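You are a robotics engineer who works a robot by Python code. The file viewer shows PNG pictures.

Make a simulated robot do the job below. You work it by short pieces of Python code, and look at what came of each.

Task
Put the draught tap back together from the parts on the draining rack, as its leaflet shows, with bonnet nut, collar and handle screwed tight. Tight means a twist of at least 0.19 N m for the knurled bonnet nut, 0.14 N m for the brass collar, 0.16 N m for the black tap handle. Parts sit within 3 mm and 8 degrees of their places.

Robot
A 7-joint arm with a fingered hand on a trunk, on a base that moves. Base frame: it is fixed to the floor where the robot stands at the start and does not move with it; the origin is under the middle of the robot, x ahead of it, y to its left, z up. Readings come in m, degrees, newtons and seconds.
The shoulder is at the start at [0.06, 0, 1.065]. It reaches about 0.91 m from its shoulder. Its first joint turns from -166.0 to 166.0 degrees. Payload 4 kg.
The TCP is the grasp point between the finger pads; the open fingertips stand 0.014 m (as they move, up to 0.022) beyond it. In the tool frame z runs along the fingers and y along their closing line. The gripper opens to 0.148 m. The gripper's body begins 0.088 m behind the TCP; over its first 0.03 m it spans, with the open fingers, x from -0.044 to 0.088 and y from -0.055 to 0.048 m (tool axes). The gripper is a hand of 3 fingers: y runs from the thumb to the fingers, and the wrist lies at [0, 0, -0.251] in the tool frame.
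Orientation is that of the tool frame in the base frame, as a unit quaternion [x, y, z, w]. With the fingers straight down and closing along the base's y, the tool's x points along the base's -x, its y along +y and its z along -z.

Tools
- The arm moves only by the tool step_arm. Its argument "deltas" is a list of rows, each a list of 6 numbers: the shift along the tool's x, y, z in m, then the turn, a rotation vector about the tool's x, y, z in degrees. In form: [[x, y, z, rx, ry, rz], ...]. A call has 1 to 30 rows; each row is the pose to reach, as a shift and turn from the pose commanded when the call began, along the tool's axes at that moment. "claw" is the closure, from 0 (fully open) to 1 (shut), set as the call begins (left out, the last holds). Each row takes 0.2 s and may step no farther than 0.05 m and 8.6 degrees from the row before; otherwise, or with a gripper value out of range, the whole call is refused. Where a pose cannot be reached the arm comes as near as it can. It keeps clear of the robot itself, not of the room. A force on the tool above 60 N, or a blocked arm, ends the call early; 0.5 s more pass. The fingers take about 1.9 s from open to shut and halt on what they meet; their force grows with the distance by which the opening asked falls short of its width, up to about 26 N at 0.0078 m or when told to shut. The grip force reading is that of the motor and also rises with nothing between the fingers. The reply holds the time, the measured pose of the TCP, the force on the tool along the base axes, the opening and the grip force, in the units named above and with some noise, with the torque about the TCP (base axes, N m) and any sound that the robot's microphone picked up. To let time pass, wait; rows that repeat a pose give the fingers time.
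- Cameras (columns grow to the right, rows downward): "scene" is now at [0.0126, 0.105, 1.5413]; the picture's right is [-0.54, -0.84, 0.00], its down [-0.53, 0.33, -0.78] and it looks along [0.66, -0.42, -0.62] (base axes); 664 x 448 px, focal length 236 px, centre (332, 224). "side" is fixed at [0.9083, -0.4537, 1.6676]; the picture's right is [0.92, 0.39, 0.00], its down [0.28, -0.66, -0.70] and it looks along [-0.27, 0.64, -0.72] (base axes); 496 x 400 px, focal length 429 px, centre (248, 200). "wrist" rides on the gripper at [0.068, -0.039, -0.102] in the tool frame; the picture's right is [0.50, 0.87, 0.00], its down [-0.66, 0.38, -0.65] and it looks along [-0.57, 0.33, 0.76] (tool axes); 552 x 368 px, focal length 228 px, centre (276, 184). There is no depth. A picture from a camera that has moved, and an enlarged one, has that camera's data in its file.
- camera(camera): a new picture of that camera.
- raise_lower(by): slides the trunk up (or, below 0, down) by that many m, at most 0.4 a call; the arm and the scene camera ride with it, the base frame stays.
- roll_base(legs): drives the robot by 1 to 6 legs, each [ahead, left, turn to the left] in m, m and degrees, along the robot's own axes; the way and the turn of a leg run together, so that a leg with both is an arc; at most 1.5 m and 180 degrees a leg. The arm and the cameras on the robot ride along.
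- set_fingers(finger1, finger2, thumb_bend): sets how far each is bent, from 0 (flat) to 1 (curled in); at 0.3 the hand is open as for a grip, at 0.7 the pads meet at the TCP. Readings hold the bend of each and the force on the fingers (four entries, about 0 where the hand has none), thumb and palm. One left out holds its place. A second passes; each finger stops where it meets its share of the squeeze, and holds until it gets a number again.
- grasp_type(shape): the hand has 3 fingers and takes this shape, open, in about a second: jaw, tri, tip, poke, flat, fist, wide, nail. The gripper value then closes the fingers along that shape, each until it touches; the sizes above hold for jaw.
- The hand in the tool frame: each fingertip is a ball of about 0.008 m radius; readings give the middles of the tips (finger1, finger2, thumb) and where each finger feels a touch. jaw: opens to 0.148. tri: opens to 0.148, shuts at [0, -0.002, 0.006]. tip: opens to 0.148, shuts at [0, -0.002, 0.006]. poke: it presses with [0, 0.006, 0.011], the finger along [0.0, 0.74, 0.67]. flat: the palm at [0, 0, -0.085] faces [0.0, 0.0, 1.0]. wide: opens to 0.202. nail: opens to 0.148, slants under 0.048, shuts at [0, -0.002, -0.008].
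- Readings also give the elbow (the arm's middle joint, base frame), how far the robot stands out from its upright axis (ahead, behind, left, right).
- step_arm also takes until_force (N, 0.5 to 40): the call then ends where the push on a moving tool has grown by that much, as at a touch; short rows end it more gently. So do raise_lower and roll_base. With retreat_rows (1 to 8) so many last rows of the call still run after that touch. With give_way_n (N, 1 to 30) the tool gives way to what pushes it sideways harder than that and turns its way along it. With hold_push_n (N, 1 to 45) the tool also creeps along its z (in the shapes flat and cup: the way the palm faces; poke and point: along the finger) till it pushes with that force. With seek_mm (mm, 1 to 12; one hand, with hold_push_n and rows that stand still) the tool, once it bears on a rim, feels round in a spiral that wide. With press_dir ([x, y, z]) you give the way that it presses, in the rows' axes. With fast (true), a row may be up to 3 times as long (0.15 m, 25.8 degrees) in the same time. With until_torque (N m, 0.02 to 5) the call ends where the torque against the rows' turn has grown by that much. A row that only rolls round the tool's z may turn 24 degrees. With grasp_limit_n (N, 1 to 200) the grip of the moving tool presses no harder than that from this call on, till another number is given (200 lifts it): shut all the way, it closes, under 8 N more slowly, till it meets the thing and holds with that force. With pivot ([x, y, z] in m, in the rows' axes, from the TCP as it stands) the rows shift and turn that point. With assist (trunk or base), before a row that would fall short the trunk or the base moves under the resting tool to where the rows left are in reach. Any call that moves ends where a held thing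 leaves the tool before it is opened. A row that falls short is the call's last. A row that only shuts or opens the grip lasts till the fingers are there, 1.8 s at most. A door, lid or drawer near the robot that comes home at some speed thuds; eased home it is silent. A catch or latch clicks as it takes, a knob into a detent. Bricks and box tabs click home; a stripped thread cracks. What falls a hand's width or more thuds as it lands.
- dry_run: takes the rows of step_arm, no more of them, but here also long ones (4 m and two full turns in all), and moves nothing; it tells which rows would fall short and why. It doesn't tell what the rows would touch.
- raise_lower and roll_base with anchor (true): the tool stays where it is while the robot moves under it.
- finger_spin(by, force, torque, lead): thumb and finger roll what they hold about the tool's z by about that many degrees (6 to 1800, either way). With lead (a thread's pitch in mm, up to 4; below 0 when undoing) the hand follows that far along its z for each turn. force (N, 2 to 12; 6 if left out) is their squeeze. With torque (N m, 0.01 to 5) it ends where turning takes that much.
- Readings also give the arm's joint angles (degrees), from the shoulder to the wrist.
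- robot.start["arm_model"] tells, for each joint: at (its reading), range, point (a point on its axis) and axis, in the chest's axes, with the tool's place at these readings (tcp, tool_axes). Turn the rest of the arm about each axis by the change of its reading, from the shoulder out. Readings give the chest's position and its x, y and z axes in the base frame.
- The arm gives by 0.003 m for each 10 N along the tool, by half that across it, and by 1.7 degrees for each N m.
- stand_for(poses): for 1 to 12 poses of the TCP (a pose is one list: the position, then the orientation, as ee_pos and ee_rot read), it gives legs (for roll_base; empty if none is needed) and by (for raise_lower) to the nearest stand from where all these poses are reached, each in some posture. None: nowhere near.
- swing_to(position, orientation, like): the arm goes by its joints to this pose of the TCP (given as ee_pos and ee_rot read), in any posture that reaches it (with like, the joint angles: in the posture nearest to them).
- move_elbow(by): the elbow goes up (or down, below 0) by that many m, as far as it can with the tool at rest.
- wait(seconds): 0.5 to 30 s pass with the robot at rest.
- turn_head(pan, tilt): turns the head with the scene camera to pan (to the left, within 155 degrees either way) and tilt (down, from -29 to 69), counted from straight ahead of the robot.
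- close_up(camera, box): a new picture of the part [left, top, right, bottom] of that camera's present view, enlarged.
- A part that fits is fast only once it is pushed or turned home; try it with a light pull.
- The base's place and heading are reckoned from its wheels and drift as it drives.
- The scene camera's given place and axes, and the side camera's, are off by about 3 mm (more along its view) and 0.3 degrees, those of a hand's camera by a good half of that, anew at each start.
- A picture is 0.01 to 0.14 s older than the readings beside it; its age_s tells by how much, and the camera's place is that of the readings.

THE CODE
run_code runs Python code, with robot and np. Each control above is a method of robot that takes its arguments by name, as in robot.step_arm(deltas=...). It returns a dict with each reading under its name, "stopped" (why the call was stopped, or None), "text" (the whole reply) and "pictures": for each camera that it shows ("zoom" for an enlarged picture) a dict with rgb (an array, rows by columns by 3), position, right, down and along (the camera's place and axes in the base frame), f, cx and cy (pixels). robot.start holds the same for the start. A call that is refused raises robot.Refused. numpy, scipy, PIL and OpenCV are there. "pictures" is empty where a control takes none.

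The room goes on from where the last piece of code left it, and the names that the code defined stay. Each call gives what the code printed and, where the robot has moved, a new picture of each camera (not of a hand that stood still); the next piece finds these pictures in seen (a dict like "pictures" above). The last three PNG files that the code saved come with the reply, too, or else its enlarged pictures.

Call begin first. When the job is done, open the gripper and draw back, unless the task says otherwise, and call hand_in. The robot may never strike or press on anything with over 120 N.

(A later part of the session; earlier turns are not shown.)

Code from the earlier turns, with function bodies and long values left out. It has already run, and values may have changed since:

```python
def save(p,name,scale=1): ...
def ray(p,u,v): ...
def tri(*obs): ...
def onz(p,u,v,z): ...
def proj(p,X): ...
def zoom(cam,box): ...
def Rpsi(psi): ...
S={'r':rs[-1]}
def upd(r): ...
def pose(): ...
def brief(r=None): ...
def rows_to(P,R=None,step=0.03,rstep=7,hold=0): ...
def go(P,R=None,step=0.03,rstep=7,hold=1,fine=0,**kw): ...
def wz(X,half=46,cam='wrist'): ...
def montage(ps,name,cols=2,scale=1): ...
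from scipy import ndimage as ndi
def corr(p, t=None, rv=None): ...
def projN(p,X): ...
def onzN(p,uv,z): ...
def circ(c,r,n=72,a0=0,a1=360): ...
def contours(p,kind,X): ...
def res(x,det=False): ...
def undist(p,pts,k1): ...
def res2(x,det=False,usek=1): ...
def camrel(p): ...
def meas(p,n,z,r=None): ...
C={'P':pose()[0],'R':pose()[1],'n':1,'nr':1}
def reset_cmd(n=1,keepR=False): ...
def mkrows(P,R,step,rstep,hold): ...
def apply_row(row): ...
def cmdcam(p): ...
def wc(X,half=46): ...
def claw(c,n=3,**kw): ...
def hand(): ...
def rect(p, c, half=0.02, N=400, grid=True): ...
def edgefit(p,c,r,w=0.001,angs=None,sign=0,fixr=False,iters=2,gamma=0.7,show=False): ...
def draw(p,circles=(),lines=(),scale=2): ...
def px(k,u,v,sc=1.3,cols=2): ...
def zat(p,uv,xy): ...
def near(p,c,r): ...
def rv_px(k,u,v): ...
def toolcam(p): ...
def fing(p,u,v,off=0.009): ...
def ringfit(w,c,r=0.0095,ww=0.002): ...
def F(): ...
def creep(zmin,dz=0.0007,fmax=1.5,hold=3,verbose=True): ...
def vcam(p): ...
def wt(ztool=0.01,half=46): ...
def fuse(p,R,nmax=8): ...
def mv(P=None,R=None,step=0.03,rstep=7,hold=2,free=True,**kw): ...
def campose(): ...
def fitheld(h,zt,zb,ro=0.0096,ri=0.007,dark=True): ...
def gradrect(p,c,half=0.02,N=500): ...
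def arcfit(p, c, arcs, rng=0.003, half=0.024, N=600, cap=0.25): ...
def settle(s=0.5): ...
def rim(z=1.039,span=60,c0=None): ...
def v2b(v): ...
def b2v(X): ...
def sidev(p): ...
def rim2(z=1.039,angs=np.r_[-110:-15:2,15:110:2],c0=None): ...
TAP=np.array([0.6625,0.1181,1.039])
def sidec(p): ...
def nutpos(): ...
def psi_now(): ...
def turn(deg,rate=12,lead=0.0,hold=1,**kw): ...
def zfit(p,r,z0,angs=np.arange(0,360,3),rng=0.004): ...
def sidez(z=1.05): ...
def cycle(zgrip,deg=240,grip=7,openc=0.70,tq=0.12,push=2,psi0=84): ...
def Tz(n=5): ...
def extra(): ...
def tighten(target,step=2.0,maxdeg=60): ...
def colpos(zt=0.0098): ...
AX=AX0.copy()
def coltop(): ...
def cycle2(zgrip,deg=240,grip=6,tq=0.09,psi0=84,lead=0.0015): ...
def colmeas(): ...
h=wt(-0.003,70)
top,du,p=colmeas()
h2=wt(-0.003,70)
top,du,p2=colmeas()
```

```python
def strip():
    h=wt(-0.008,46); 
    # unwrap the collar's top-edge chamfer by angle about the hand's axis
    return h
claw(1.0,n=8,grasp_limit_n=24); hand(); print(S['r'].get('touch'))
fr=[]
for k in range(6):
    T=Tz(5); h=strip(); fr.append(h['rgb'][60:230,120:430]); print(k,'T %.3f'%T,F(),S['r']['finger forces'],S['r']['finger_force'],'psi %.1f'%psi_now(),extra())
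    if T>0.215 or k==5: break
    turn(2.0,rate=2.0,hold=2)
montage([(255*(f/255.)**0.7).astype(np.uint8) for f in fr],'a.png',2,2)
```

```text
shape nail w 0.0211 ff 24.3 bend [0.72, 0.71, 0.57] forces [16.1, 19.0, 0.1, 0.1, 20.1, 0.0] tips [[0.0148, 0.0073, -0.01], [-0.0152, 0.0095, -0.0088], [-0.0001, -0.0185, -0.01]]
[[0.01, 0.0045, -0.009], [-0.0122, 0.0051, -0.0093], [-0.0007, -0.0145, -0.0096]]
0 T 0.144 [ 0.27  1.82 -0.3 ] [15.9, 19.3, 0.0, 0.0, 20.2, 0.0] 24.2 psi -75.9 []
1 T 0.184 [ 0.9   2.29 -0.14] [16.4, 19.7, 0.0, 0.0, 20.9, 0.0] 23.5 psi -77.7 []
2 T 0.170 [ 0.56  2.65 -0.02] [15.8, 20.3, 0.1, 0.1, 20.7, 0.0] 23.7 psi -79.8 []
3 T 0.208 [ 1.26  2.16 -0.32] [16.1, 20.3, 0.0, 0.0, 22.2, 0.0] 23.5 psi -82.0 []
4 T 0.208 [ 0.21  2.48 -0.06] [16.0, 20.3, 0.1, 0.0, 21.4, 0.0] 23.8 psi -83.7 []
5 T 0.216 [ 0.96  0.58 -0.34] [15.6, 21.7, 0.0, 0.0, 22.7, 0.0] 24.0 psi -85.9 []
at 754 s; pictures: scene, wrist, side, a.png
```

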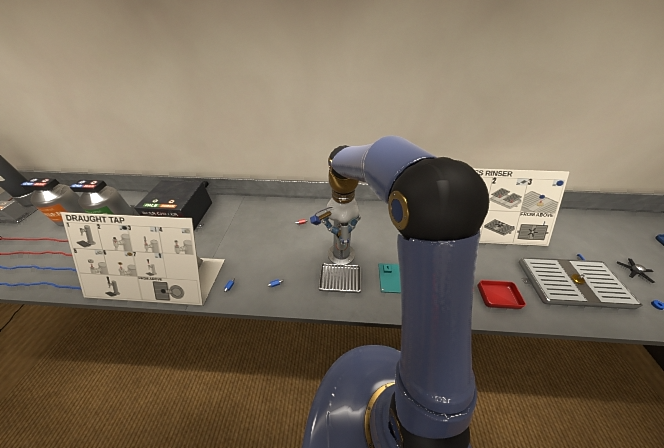

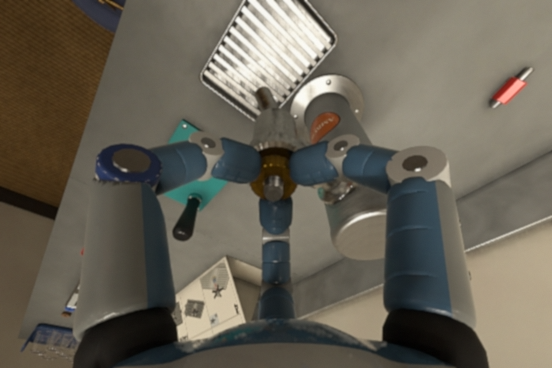

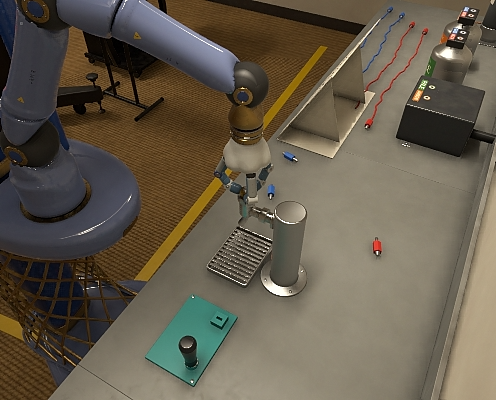

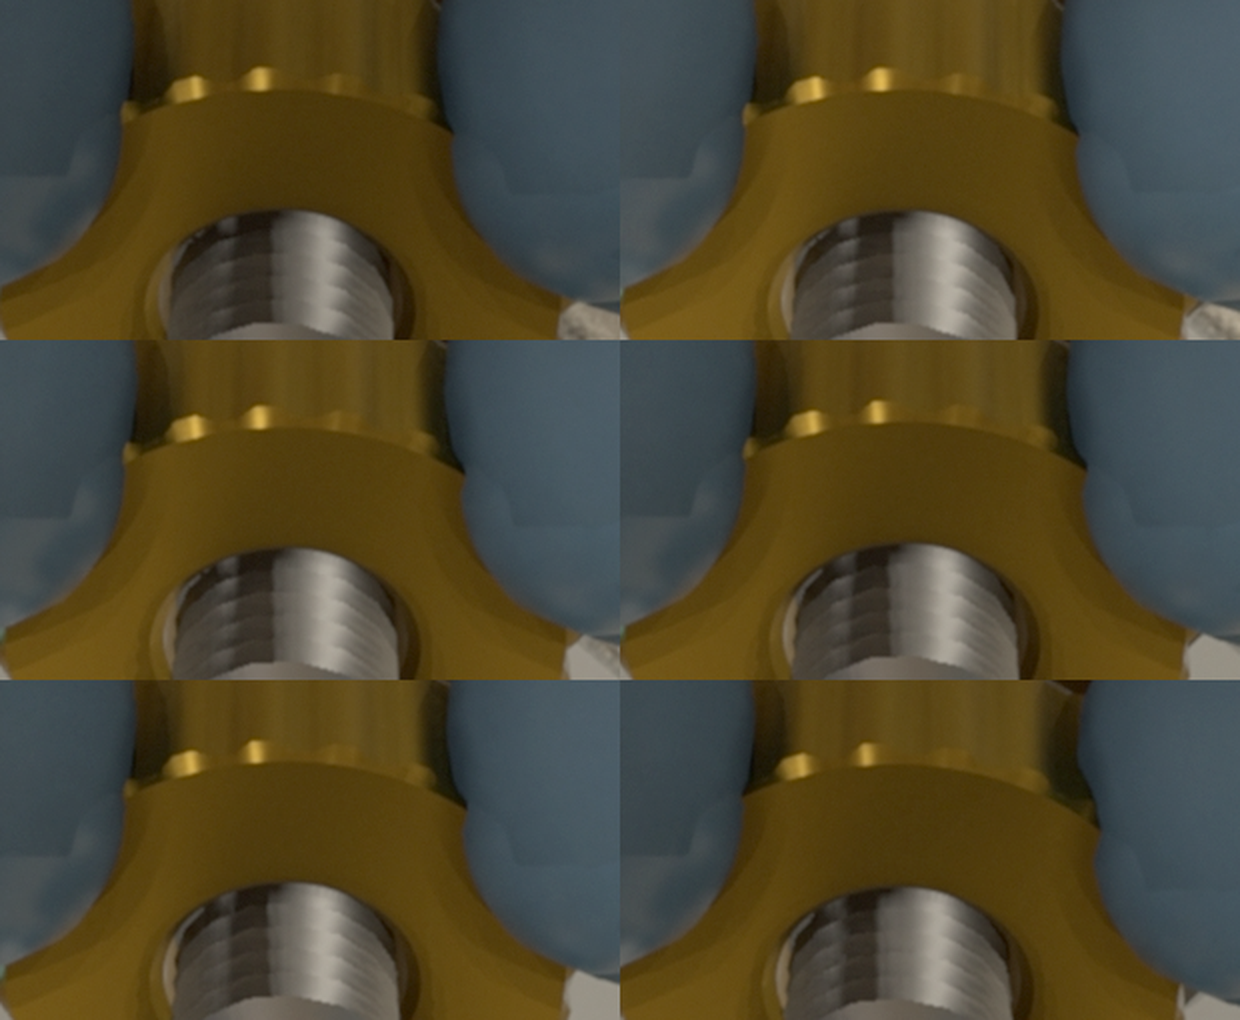

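```python
T=Tz(12); print(T)
if T<0.21:
    turn(2.0,rate=2.0,hold=2); print(Tz(12),extra())
turn(-3,rate=3); print(Tz(3))
claw(0.78,n=4,grasp_limit_n=8); print('zero',Tz(8)); hand()
mv([0.6632,0.118,1.08],step=0.01,free=False); claw(0.4)
mv([0.6632,0.118,1.105],Rpsi(-36)); settle()
w=wc(TAP+[0,0,0.015]); save(w,'a.png',2); sz=sidez(); save(sz,'b.png',2); print(colmeas()[:2])
```

```text
0.13500000000000004
0.13499999999999998 []
0.10333333333333333
zero 0.00375
shape nail w 0.0327 ff 0.1 bend [0.66, 0.66, 0.54] forces [0.0, 0.0, 0.0, 0.0, 0.1, 0.1] tips [[0.0199, 0.0116, -0.0074], [-0.0209, 0.0114, -0.0073], [-0.0001, -0.0246, -0.0081]]
(np.float64(1.0545), np.float64(-0.95062579354632))
at 772 s; pictures: scene, wrist, side, a.png, b.png
```

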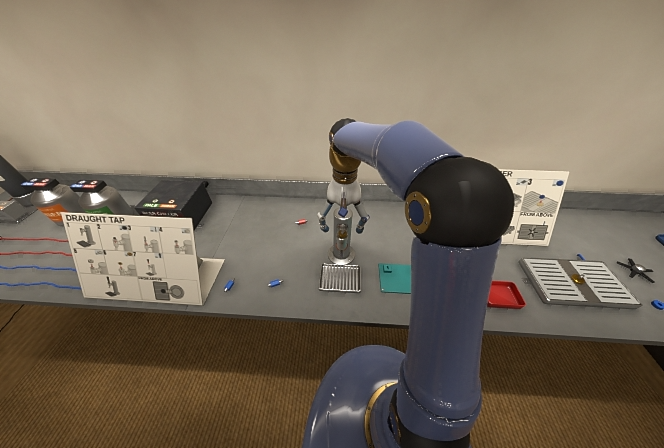

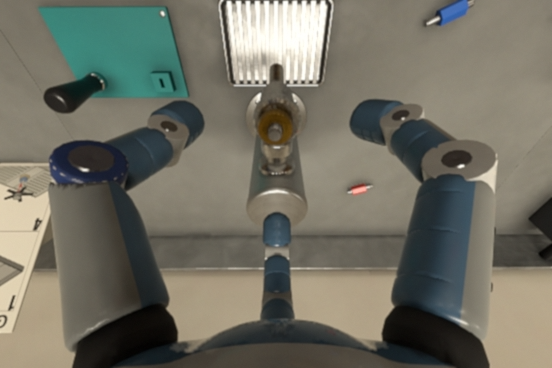

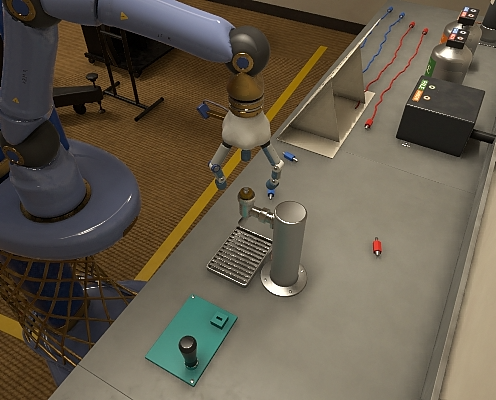

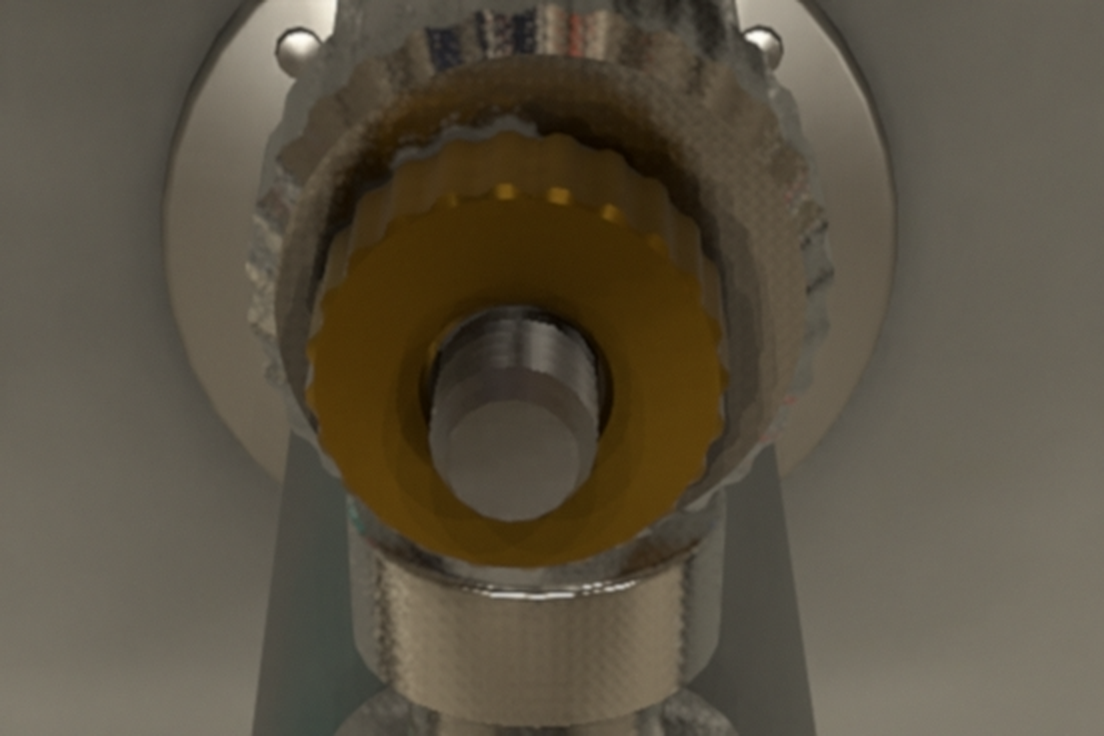

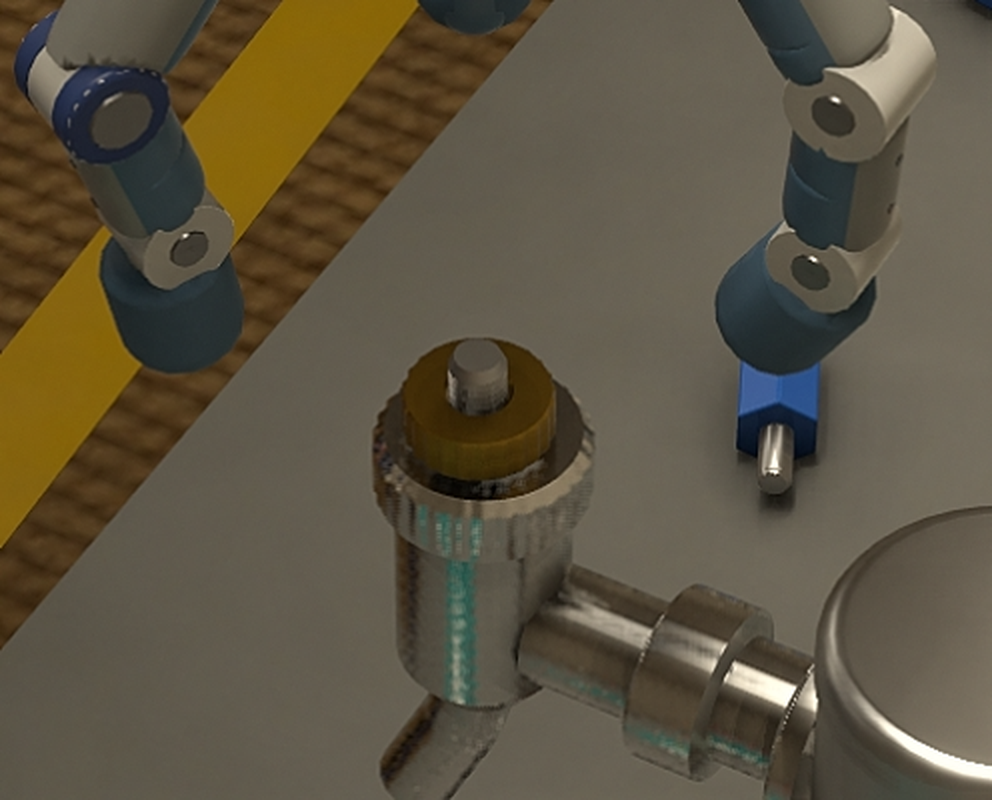

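```python
claw(0.78,n=4)
mv([0.6637,0.1182,1.07],Rpsi(-36),step=0.01); mv([0.6637,0.1182,1.0462],Rpsi(-36),step=0.004,until_force=2); settle(); brief()
def colang(zt=0.0098):
    h=wt(-0.006,56)
    c,sc=arcfit(h,[0,0,zt],[(0.0058,0,np.r_[-110:110:4]),(0.0124,0,np.r_[-25:25:3,95:125:3,235:265:3])],rng=0.004,half=0.022)
    im=h['rgb'].astype(float)[...,0]
    a=np.arange(-27,27.1,0.25); ar=np.radians(210+a); prof=0
    for dz,r in [(-0.0003,0.0127),(-0.0005,0.0129)]:
        X=np.stack([c[0]+r*np.cos(ar),c[1]+r*np.sin(ar),0*ar+zt+dz],1); uv=projN(h,X)-0.5
        prof=prof+ndi.map_coordinates(im,[uv[:,1],uv[:,0]],order=1)
    prof=prof-ndi.uniform_filter1d(prof,60,mode='nearest')
    best=max([(abs((prof*np.exp(-2j*np.pi*a/P)).sum()),P) for P in (15,16.36,18,20)])
    ph=-np.angle((prof*np.exp(-2j*np.pi*a/15)).sum())/(2*np.pi)*15
    return h,c*1000,round(ph,1),best[1]
print(colang()[1:])
claw(1.0,n=9,grasp_limit_n=26); claw(1.0,n=8); hand(); print(S['r'].get('touch'))
fr=[];tot=0
for k in range(14):
    T=Tz(4); h,c,ph,P=colang(); fr.append(h['rgb'][70:200,150:400])
    print(tot,'T %.3f'%T,'c',c[:2].round(1),'phase',ph,P,F(),S['r']['finger forces'],extra())
    if T>0.215: break
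    turn(2.0,rate=2.0,hold=1); tot+=2
turn(-3,rate=3); claw(0.78,n=4,grasp_limit_n=8)
montage([(255*(f/255.)**0.7).astype(np.uint8) for f in fr],'a.png',4,1.4)
```

```text
t 777.8 pos [0.6634, 0.1186, 1.0449] psi -36.0 zax [ 0.  0. -1.] F [-0.19, 0.05, 0.33] T [0.0, 0.01, -0.01] w 0.032 ff 0.1 stop None
(array([ 1.98  , -0.7333,  9.8   ]), np.float64(3.7), 15)
shape nail w 0.0279 ff 18.0 bend [0.67, 0.67, 0.55] forces [16.0, 16.3, 0.0, 0.1, 16.5, 0.0] tips [[0.0183, 0.0111, -0.0072], [-0.0205, 0.0118, -0.0066], [-0.0004, -0.0244, -0.0077]]
[[0.0141, 0.012, 0.0002], [-0.0161, 0.0089, -0.0009], [-0.0034, -0.0193, -0.0001]]
0 T -0.022 c [ 1.5 -0.9] phase 3.5 15 [ 0.21 -0.8   1.95] [16.1, 16.4, 0.0, 0.0, 16.5, 0.0] []
2 T 0.152 c [ 1.3 -1. ] phase 5.5 15 [ 2.87 -2.89  1.5 ] [23.8, 20.6, 0.0, 0.1, 22.7, 0.1] []
4 T 0.250 c [ 0.9 -1. ] phase 6.9 15 [ 1.38 -1.81  1.03] [25.8, 19.8, 0.1, 0.0, 22.4, 0.0] []
at 788 s; pictures: scene, wrist, side, a.png
```

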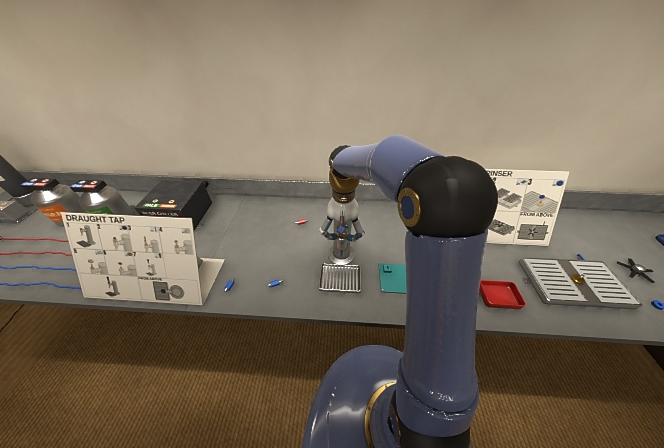

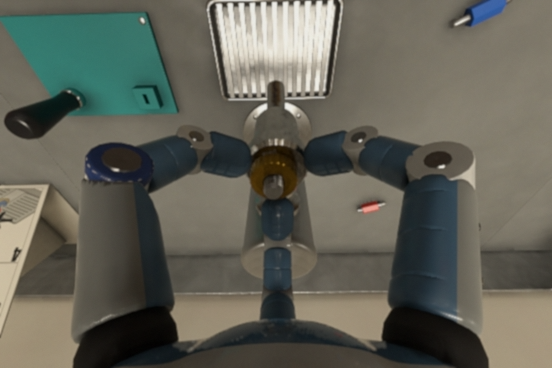

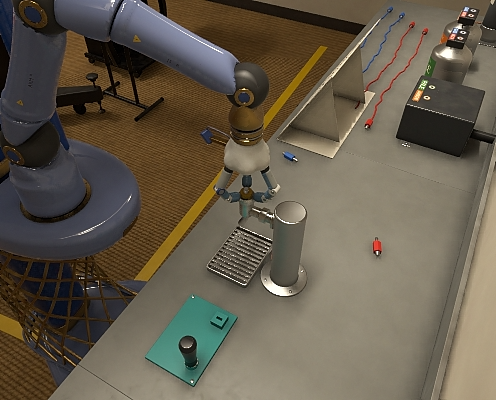

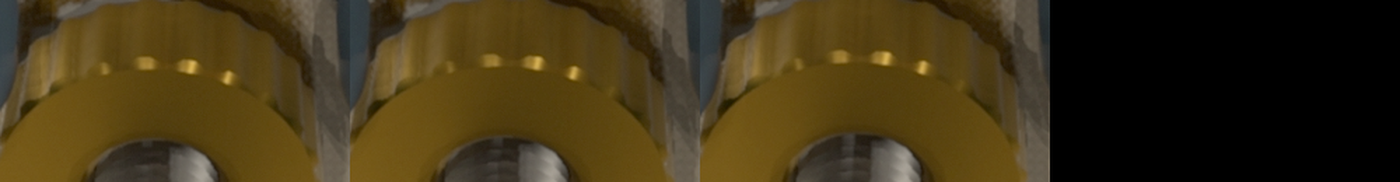

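```python
mv([0.6640,0.1180,1.0500],Rpsi(-36),step=0.004,free=False); mv([0.6640,0.1180,1.0472],Rpsi(-36),step=0.004,free=False); settle(); brief()
print(colang()[1:])
claw(1.0,n=8,grasp_limit_n=6); hand(); print(S['r'].get('touch'))
tz=[t[2] if t else None for t in S['r'].get('touch')]
if S['r']['gripper_width']<0.0245:
    claw(1.0,n=10,grasp_limit_n=26); hand(); print(S['r'].get('touch'))
    fr=[];tot=0
    for k in range(14):
        T=Tz(4); h,c,ph,P=colang(0.0085); fr.append(h['rgb'][70:200,150:400])
        print(tot,'T %.3f'%T,'c',c[:2].round(1),'phase',ph,P,F(),S['r']['finger forces'],[t[2] for t in S['r'].get('touch') if t],extra())
        if T>0.21: break
        turn(2.0,rate=2.0,hold=1); tot+=2
    turn(-3,rate=3); claw(0.78,n=4,grasp_limit_n=8)
    montage([(255*(f/255.)**0.7).astype(np.uint8) for f in fr],'a.png',4,1.4)
```

```text
t 790.4 pos [0.6633, 0.1179, 1.048] psi -36.4 zax [ 0.002 -0.001 -1.   ] F [0.27, 0.02, 0.25] T [0.01, -0.05, -0.02] w 0.0329 ff 0.0 stop None
(array([-1.0267, -1.3933,  9.8   ]), np.float64(4.0), 15)
shape nail w 0.0233 ff 4.2 bend [0.7, 0.71, 0.56] forces [3.1, 2.2, 0.0, 0.1, 2.5, 0.0] tips [[0.0161, 0.0092, -0.0087], [-0.0148, 0.0076, -0.0085], [0.0003, -0.0209, -0.0089]]
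[[0.0117, 0.0061, -0.0081], [-0.01, 0.0045, -0.0093], [0.0012, -0.0139, -0.0087]]
shape nail w 0.0222 ff 18.1 bend [0.7, 0.71, 0.57] forces [14.2, 13.0, 0.0, 0.0, 13.1, 0.0] tips [[0.0154, 0.01, -0.0097], [-0.0144, 0.0079, -0.0096], [-0.0005, -0.019, -0.0092]]
[[0.0118, 0.005, -0.0046], [-0.0107, 0.0038, -0.0062], [0.0021, -0.0147, -0.0075]]
0 T 0.012 c [-0.7  0.3] phase 3.3 15 [ 0.32  0.29 -0.39] [14.8, 13.0, 0.2, 0.1, 13.5, 0.0] [-0.0049, -0.006, -0.0069] []
2 T 0.015 c [-1.   0.1] phase 4.0 15 [0.24 0.22 0.08] [14.9, 12.6, 0.0, 0.0, 14.0, 0.0] [-0.0049, -0.0049, -0.0058] []
4 T 0.057 c [-1.3  0.1] phase 5.4 15 [ 0.93 -0.96  0.09] [21.2, 19.3, 0.0, 0.0, 19.8, 0.0] [-0.0046, -0.0045, -0.0059] []
6 T 0.105 c [-1.5  0.1] phase 7.1 15 [ 0.39 -2.49  0.08] [21.8, 19.0, 0.0, 0.0, 21.0, 0.1] [-0.0045, -0.0047, -0.0053] []
8 T 0.177 c [-1.4  0.1] phase -7.2 15 [-0.76 -2.   -0.79] [21.9, 19.0, 0.1, 0.1, 20.4, 0.1] [-0.0052, -0.0044, -0.0068] []
10 T 0.217 c [-1.1  0.1] phase -5.9 15 [ 1.16 -3.23 -0.13] [20.6, 21.3, 0.1, 0.0, 22.1, 0.0] [-0.0048, -0.0036, -0.0063] []
at 807 s; pictures: scene, wrist, side, a.png
```

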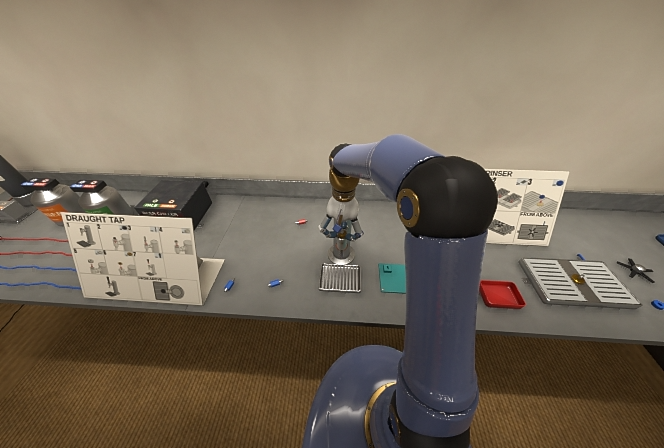

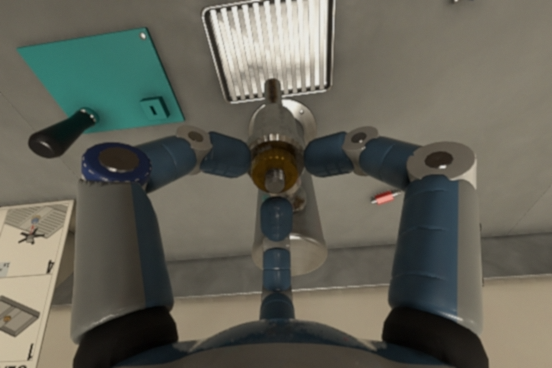

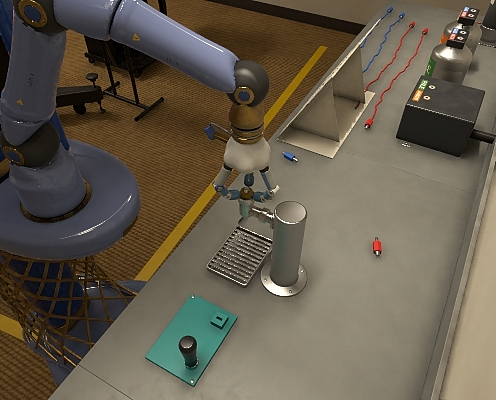

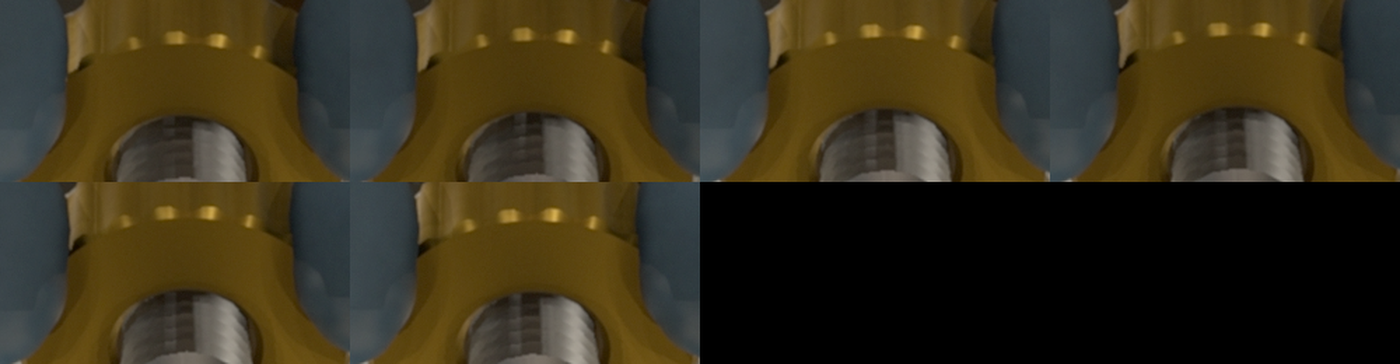

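```python
mv([0.6637,0.118,1.085],step=0.01,free=False); claw(0.69,n=4)
mv([0.6637,0.118,1.11],Rpsi(-36))
HT=np.array([0.6652,-0.1638,0.9176])
mv([HT[0],HT[1],1.10],Rpsi(-36))
mv([HT[0],HT[1],0.97],Rpsi(-36),step=0.02); settle(); brief()
w=wc(HT-[0,0,0.03],70); wh1=w; sz=wz(HT-[0,0,0.04],41,'side'); szh=sz
save({'rgb':(255*(w['rgb']/255.)**0.7).astype(np.uint8)},'a.png',2); save(sz,'b.png',2)
```

```text
t 816.4 pos [0.6637, -0.1644, 0.9697] psi -36.3 zax [ 0.001  0.004 -1.   ] F [0.09, 0.28, 0.21] T [0.02, 0.05, 0.01] w 0.0475 ff 0.2 stop None
at 816 s; pictures: scene, wrist, side, a.png, b.png
```

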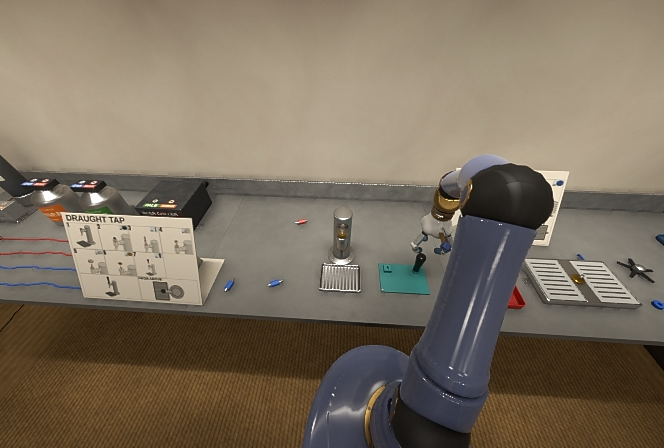

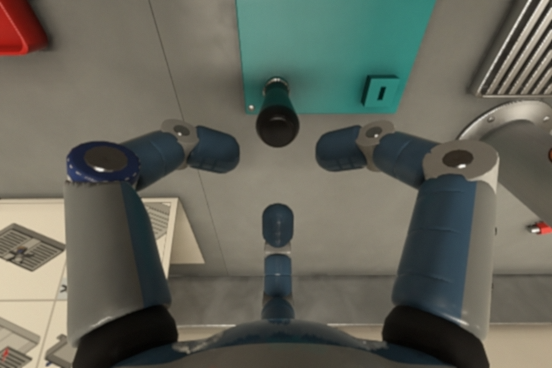

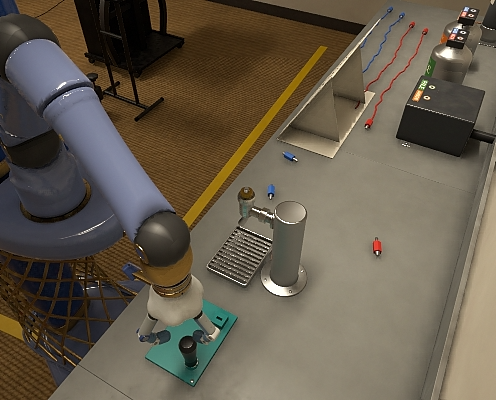

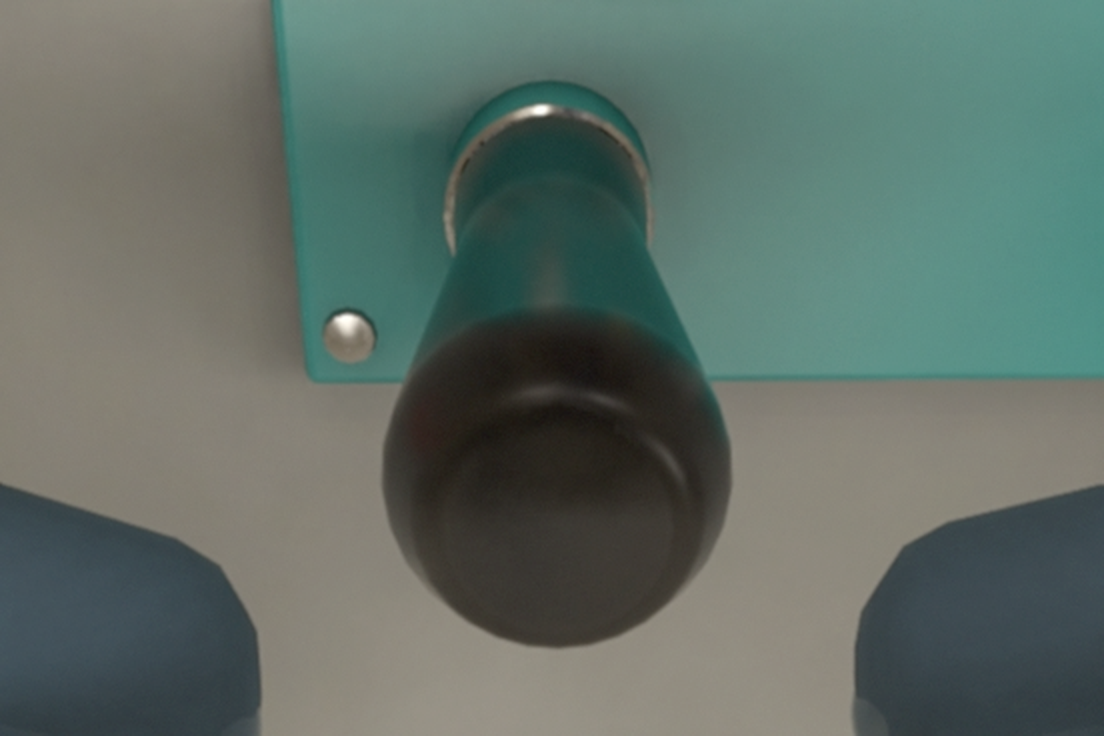

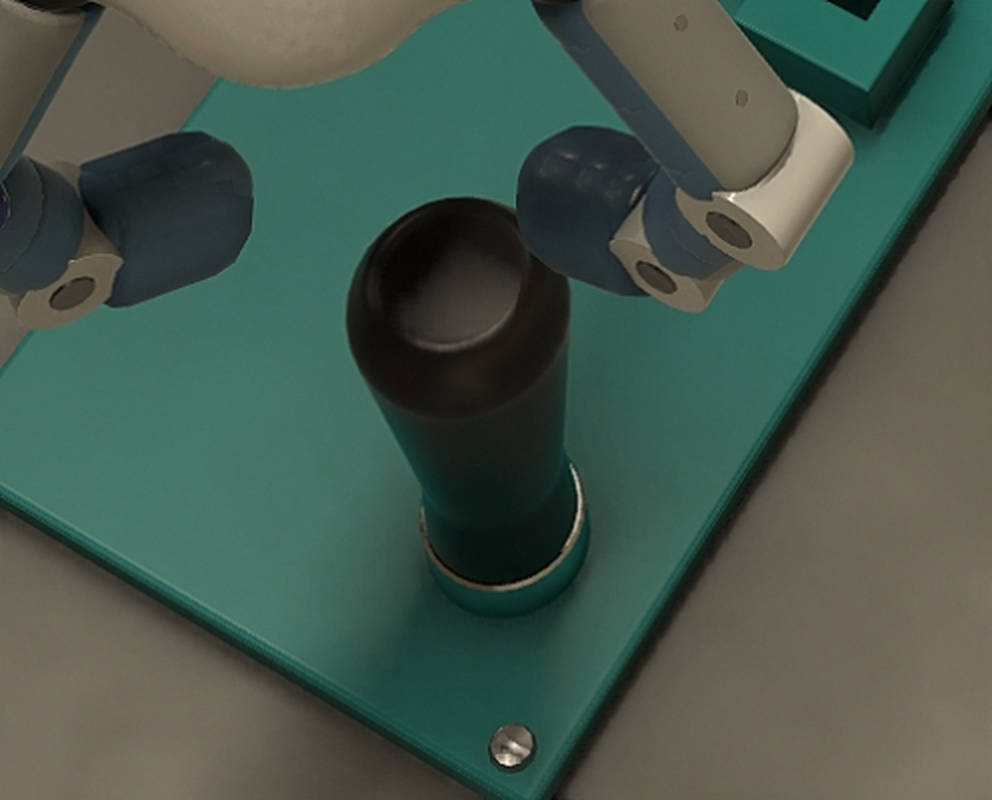

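```python
nb=onz(w,549/2,80/2,0.8283); L=onz(w,443/2,212/2,0.838); Rr=onz(w,653/2,205/2,0.838); rf=np.linalg.norm(L-Rr)/2; print(nb,L,Rr,rf)
d=nb[:2]-w['position'][:2]; HC=nb[:2]+rf*d/np.linalg.norm(d); print('axis',HC)
print('ferrule top',zat(w,(549/2,104/2),nb))
zb=zat(w,(558/2,468/2),HC); print('bulge',zb,np.linalg.norm(onz(w,383/2,470/2,zb[0])-onz(w,733/2,465/2,zb[0]))/2)
print('top',zat(w,(558/2,525/2),HC))
mv([HC[0],HC[1],0.925],Rpsi(-36),step=0.01); settle()
w=wc(np.r_[HC,0.88],80); 
im=draw({'rgb':(255*(w['rgb']/255.)**0.7).astype(np.uint8),**{k:v for k,v in w.items() if k!='rgb'}},[(np.r_[HC,0.8283],rf,(255,0,0)),(np.r_[HC,zb[0]],0.0168,(0,255,0))])
save({'rgb':im},'a.png')
```

```text
[ 0.6544 -0.1624  0.8283] [ 0.666  -0.1772  0.838 ] [ 0.668  -0.1505  0.838 ] 0.013427345244554757
axis [ 0.6677 -0.1637]
ferrule top (np.float64(0.8383177505117474), np.float64(2.010450842910006e-05))
bulge (np.float64(0.9089533970570763), np.float64(0.0006242163443514379)) 0.017177228447734318
top (np.float64(0.9205521059520483), np.float64(0.0005569378342830232))
at 818 s; pictures: scene, wrist, side, a.png
```

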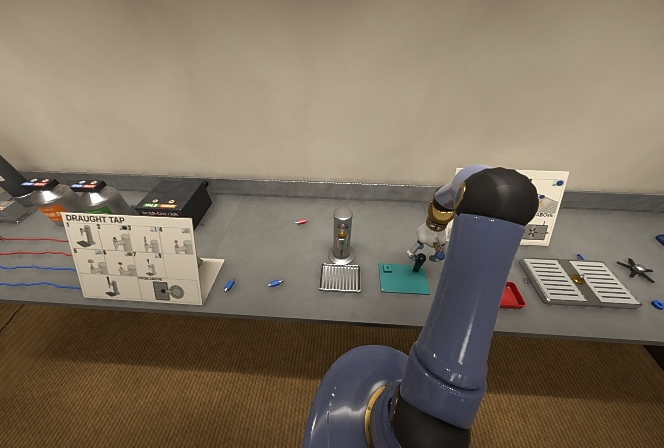

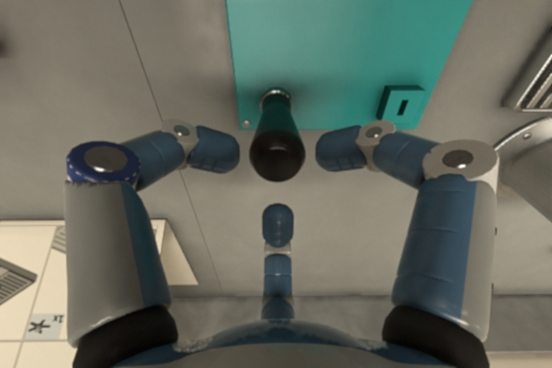

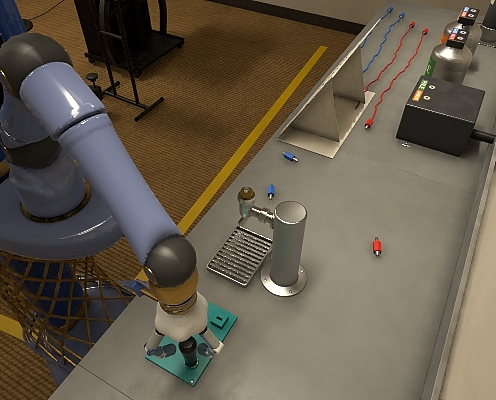

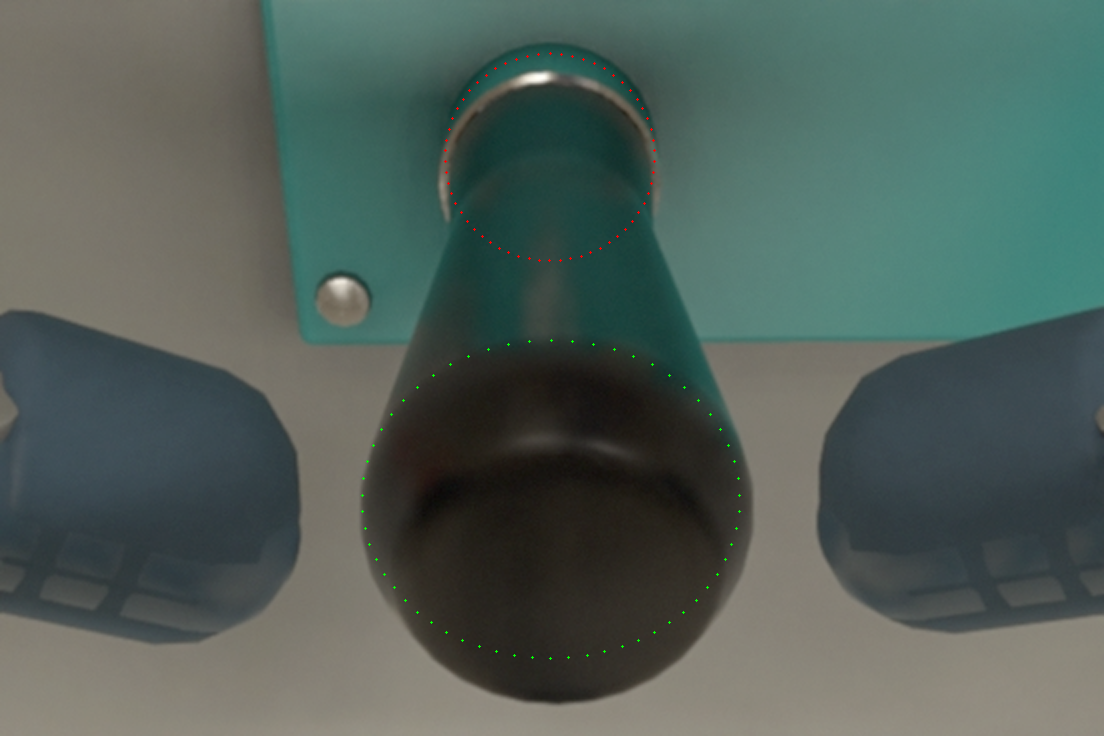

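```python
mv([0.6665,-0.1633,0.88],Rpsi(-36),step=0.006,until_force=1.5); settle(); brief()
def gam(p,g=0.7):
    q=dict(p); q['rgb']=(255*(p['rgb']/255.)**g).astype(np.uint8); return q
h=wt(0.0,120); zf=0.8383-C['P'][2]
hf=wt(-zf,46)
c,sc=arcfit(hf,[0,0,zf],[(0.0133,0,np.arange(-85,85,3))],half=0.022); print(c*1000,sc)
save({'rgb':draw(gam(hf),[(c,0.0133,(255,0,0))])},'a.png'); save(gam(h),'b.png',1.5); save(wz(C['P'],41,'side'),'c.png',1.5)
```

```text
t 821.1 pos [0.6656, -0.1625, 0.8788] psi -36.3 zax [ 0.001  0.004 -1.   ] F [-0.02, 0.04, 0.21] T [0.02, 0.02, 0.01] w 0.0475 ff 0.1 stop None
[  0.9533  -0.22   -41.5375] 0.9785299750231262
at 821 s; pictures: scene, wrist, side, a.png, b.png, c.png
```

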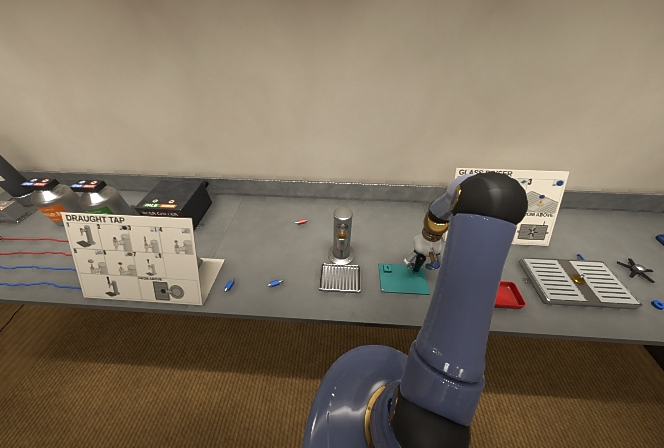

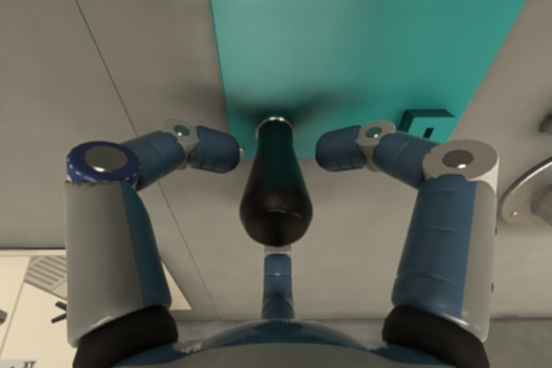

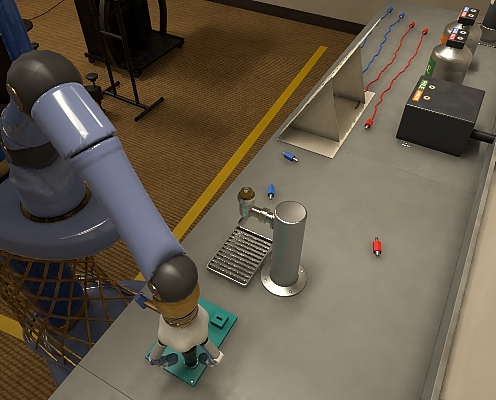

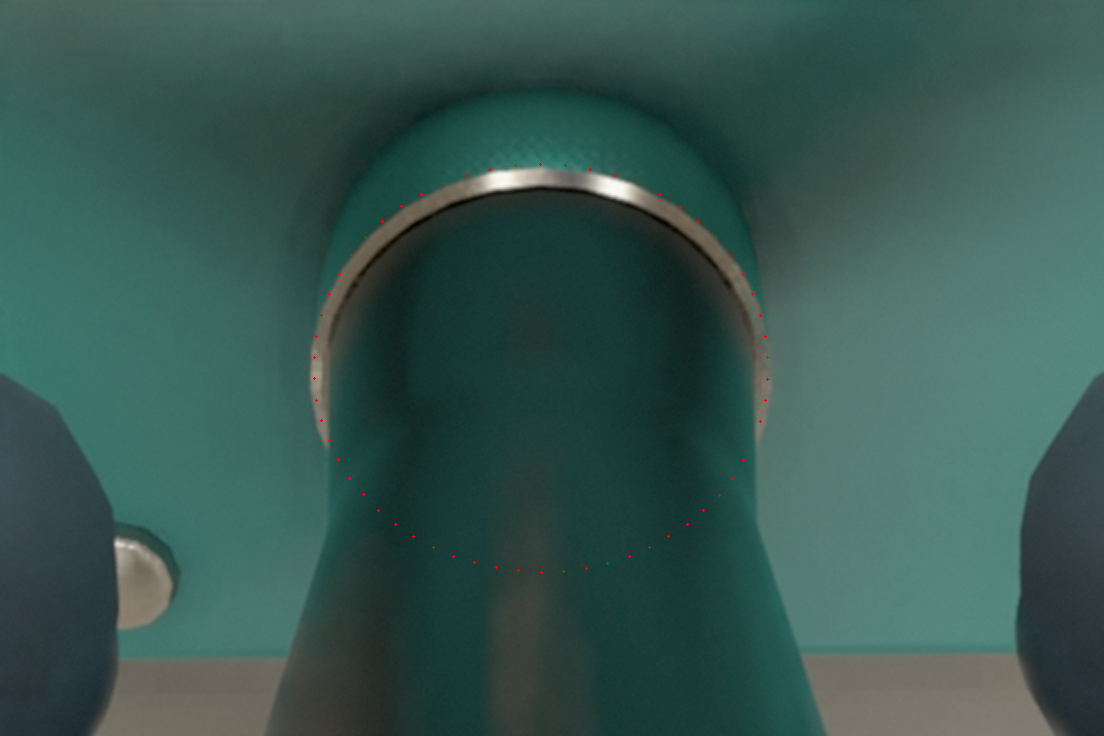

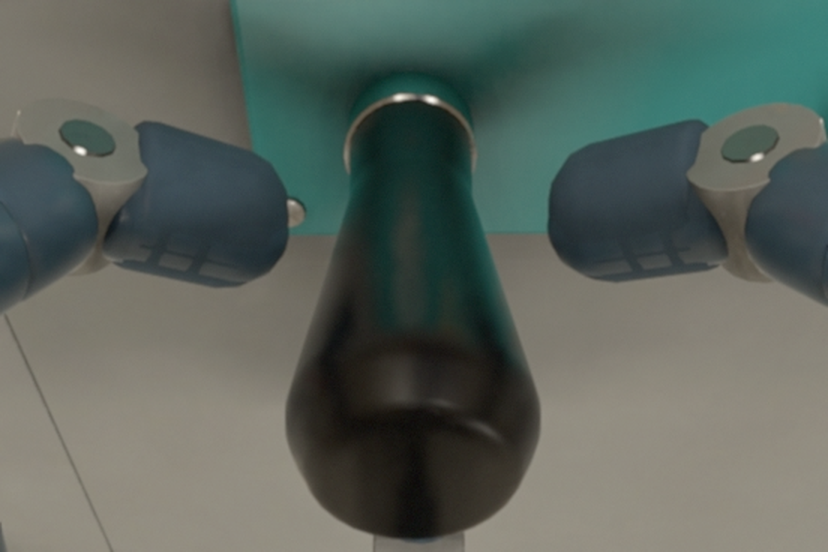

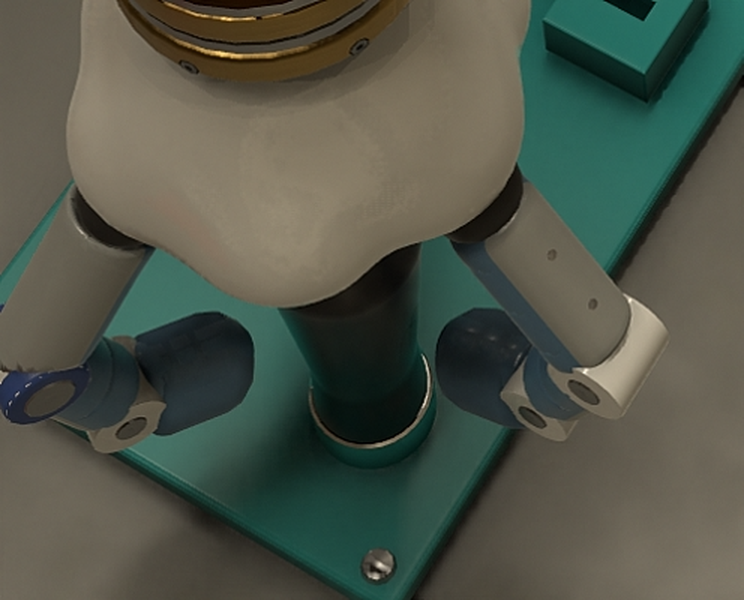

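```python
d=v2b([0.0007,-0.0003,0]); mv(C['P']+[d[0],d[1],0],free=False,hold=3)
ZF=-0.0412
def fer():
    hf=wt(-ZF,46); c,sc=arcfit(hf,[0,0,ZF],[(0.0134,0,np.arange(-80,80,3))],half=0.022,rng=0.005); return hf,c*1000,sc
print(fer()[1:])
claw(1.0,n=10,grasp_limit_n=8); hand(); brief(); print(S['r'].get('touch')); print(fer()[1:])
mv(C['P']+[0,0,0.008],step=0.002); hand(); brief(); print(fer()[1:])
upd(robot.wait(seconds=3)); mv(C['P']+[0,0,0.01],step=0.005); hand(); hf,c,sc=fer(); print(c,sc)
h=wt(0.0,120)
montage([draw(gam(hf),[(c/1000,0.0134,(255,0,0))],scale=1),gam(h)],'a.png',2,1.4)
```

```text
(array([ -0.2933,   0.1467, -41.2   ]), np.float64(0.989960865708145))
shape nail w 0.0263 ff 5.6 bend [0.69, 0.69, 0.55] forces [3.9, 3.7, 0.0, 0.0, 3.6, 0.0] tips [[0.0168, 0.0095, -0.0078], [-0.0165, 0.0105, -0.0095], [-0.0003, -0.0223, -0.0081]]
t 825.2 pos [0.666, -0.1648, 0.8787] psi -36.3 zax [ 0.001  0.004 -1.   ] F [0.0, 0.06, 0.15] T [0.02, 0.0, 0.0] w 0.0263 ff 5.6 stop None
[[0.0124, 0.0057, -0.0094], [-0.0135, 0.0061, -0.0097], [0.0001, -0.0157, -0.0093]]
(array([  0.3667,  -0.7333, -41.2   ]), np.float64(0.9870784474323251))
shape nail w 0.0261 ff 7.5 bend [0.7, 0.7, 0.55] forces [4.9, 4.3, 0.0, 0.1, 4.6, 0.0] tips [[0.0168, 0.0095, -0.0078], [-0.0165, 0.0105, -0.0095], [0.0003, -0.0234, -0.0094]]
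t 826.5 pos [0.6666, -0.1646, 0.8877] psi -36.3 zax [ 0.001  0.004 -1.   ] F [0.42, 0.23, -0.87] T [0.0, 0.0, -0.02] w 0.0261 ff 7.5 stop None
(array([  0.5133,  -0.7333, -41.2   ]), np.float64(0.9913988307228274))
shape nail w 0.0262 ff 7.8 bend [0.7, 0.7, 0.55] forces [5.3, 5.5, 0.1, 0.1, 5.6, 0.0] tips [[0.0166, 0.0087, -0.0088], [-0.0172, 0.009, -0.0084], [0.0003, -0.0234, -0.0094]]
[  1.1     -0.0733 -41.2   ] 0.9924749057183042
at 830 s; pictures: scene, wrist, side, a.png
```

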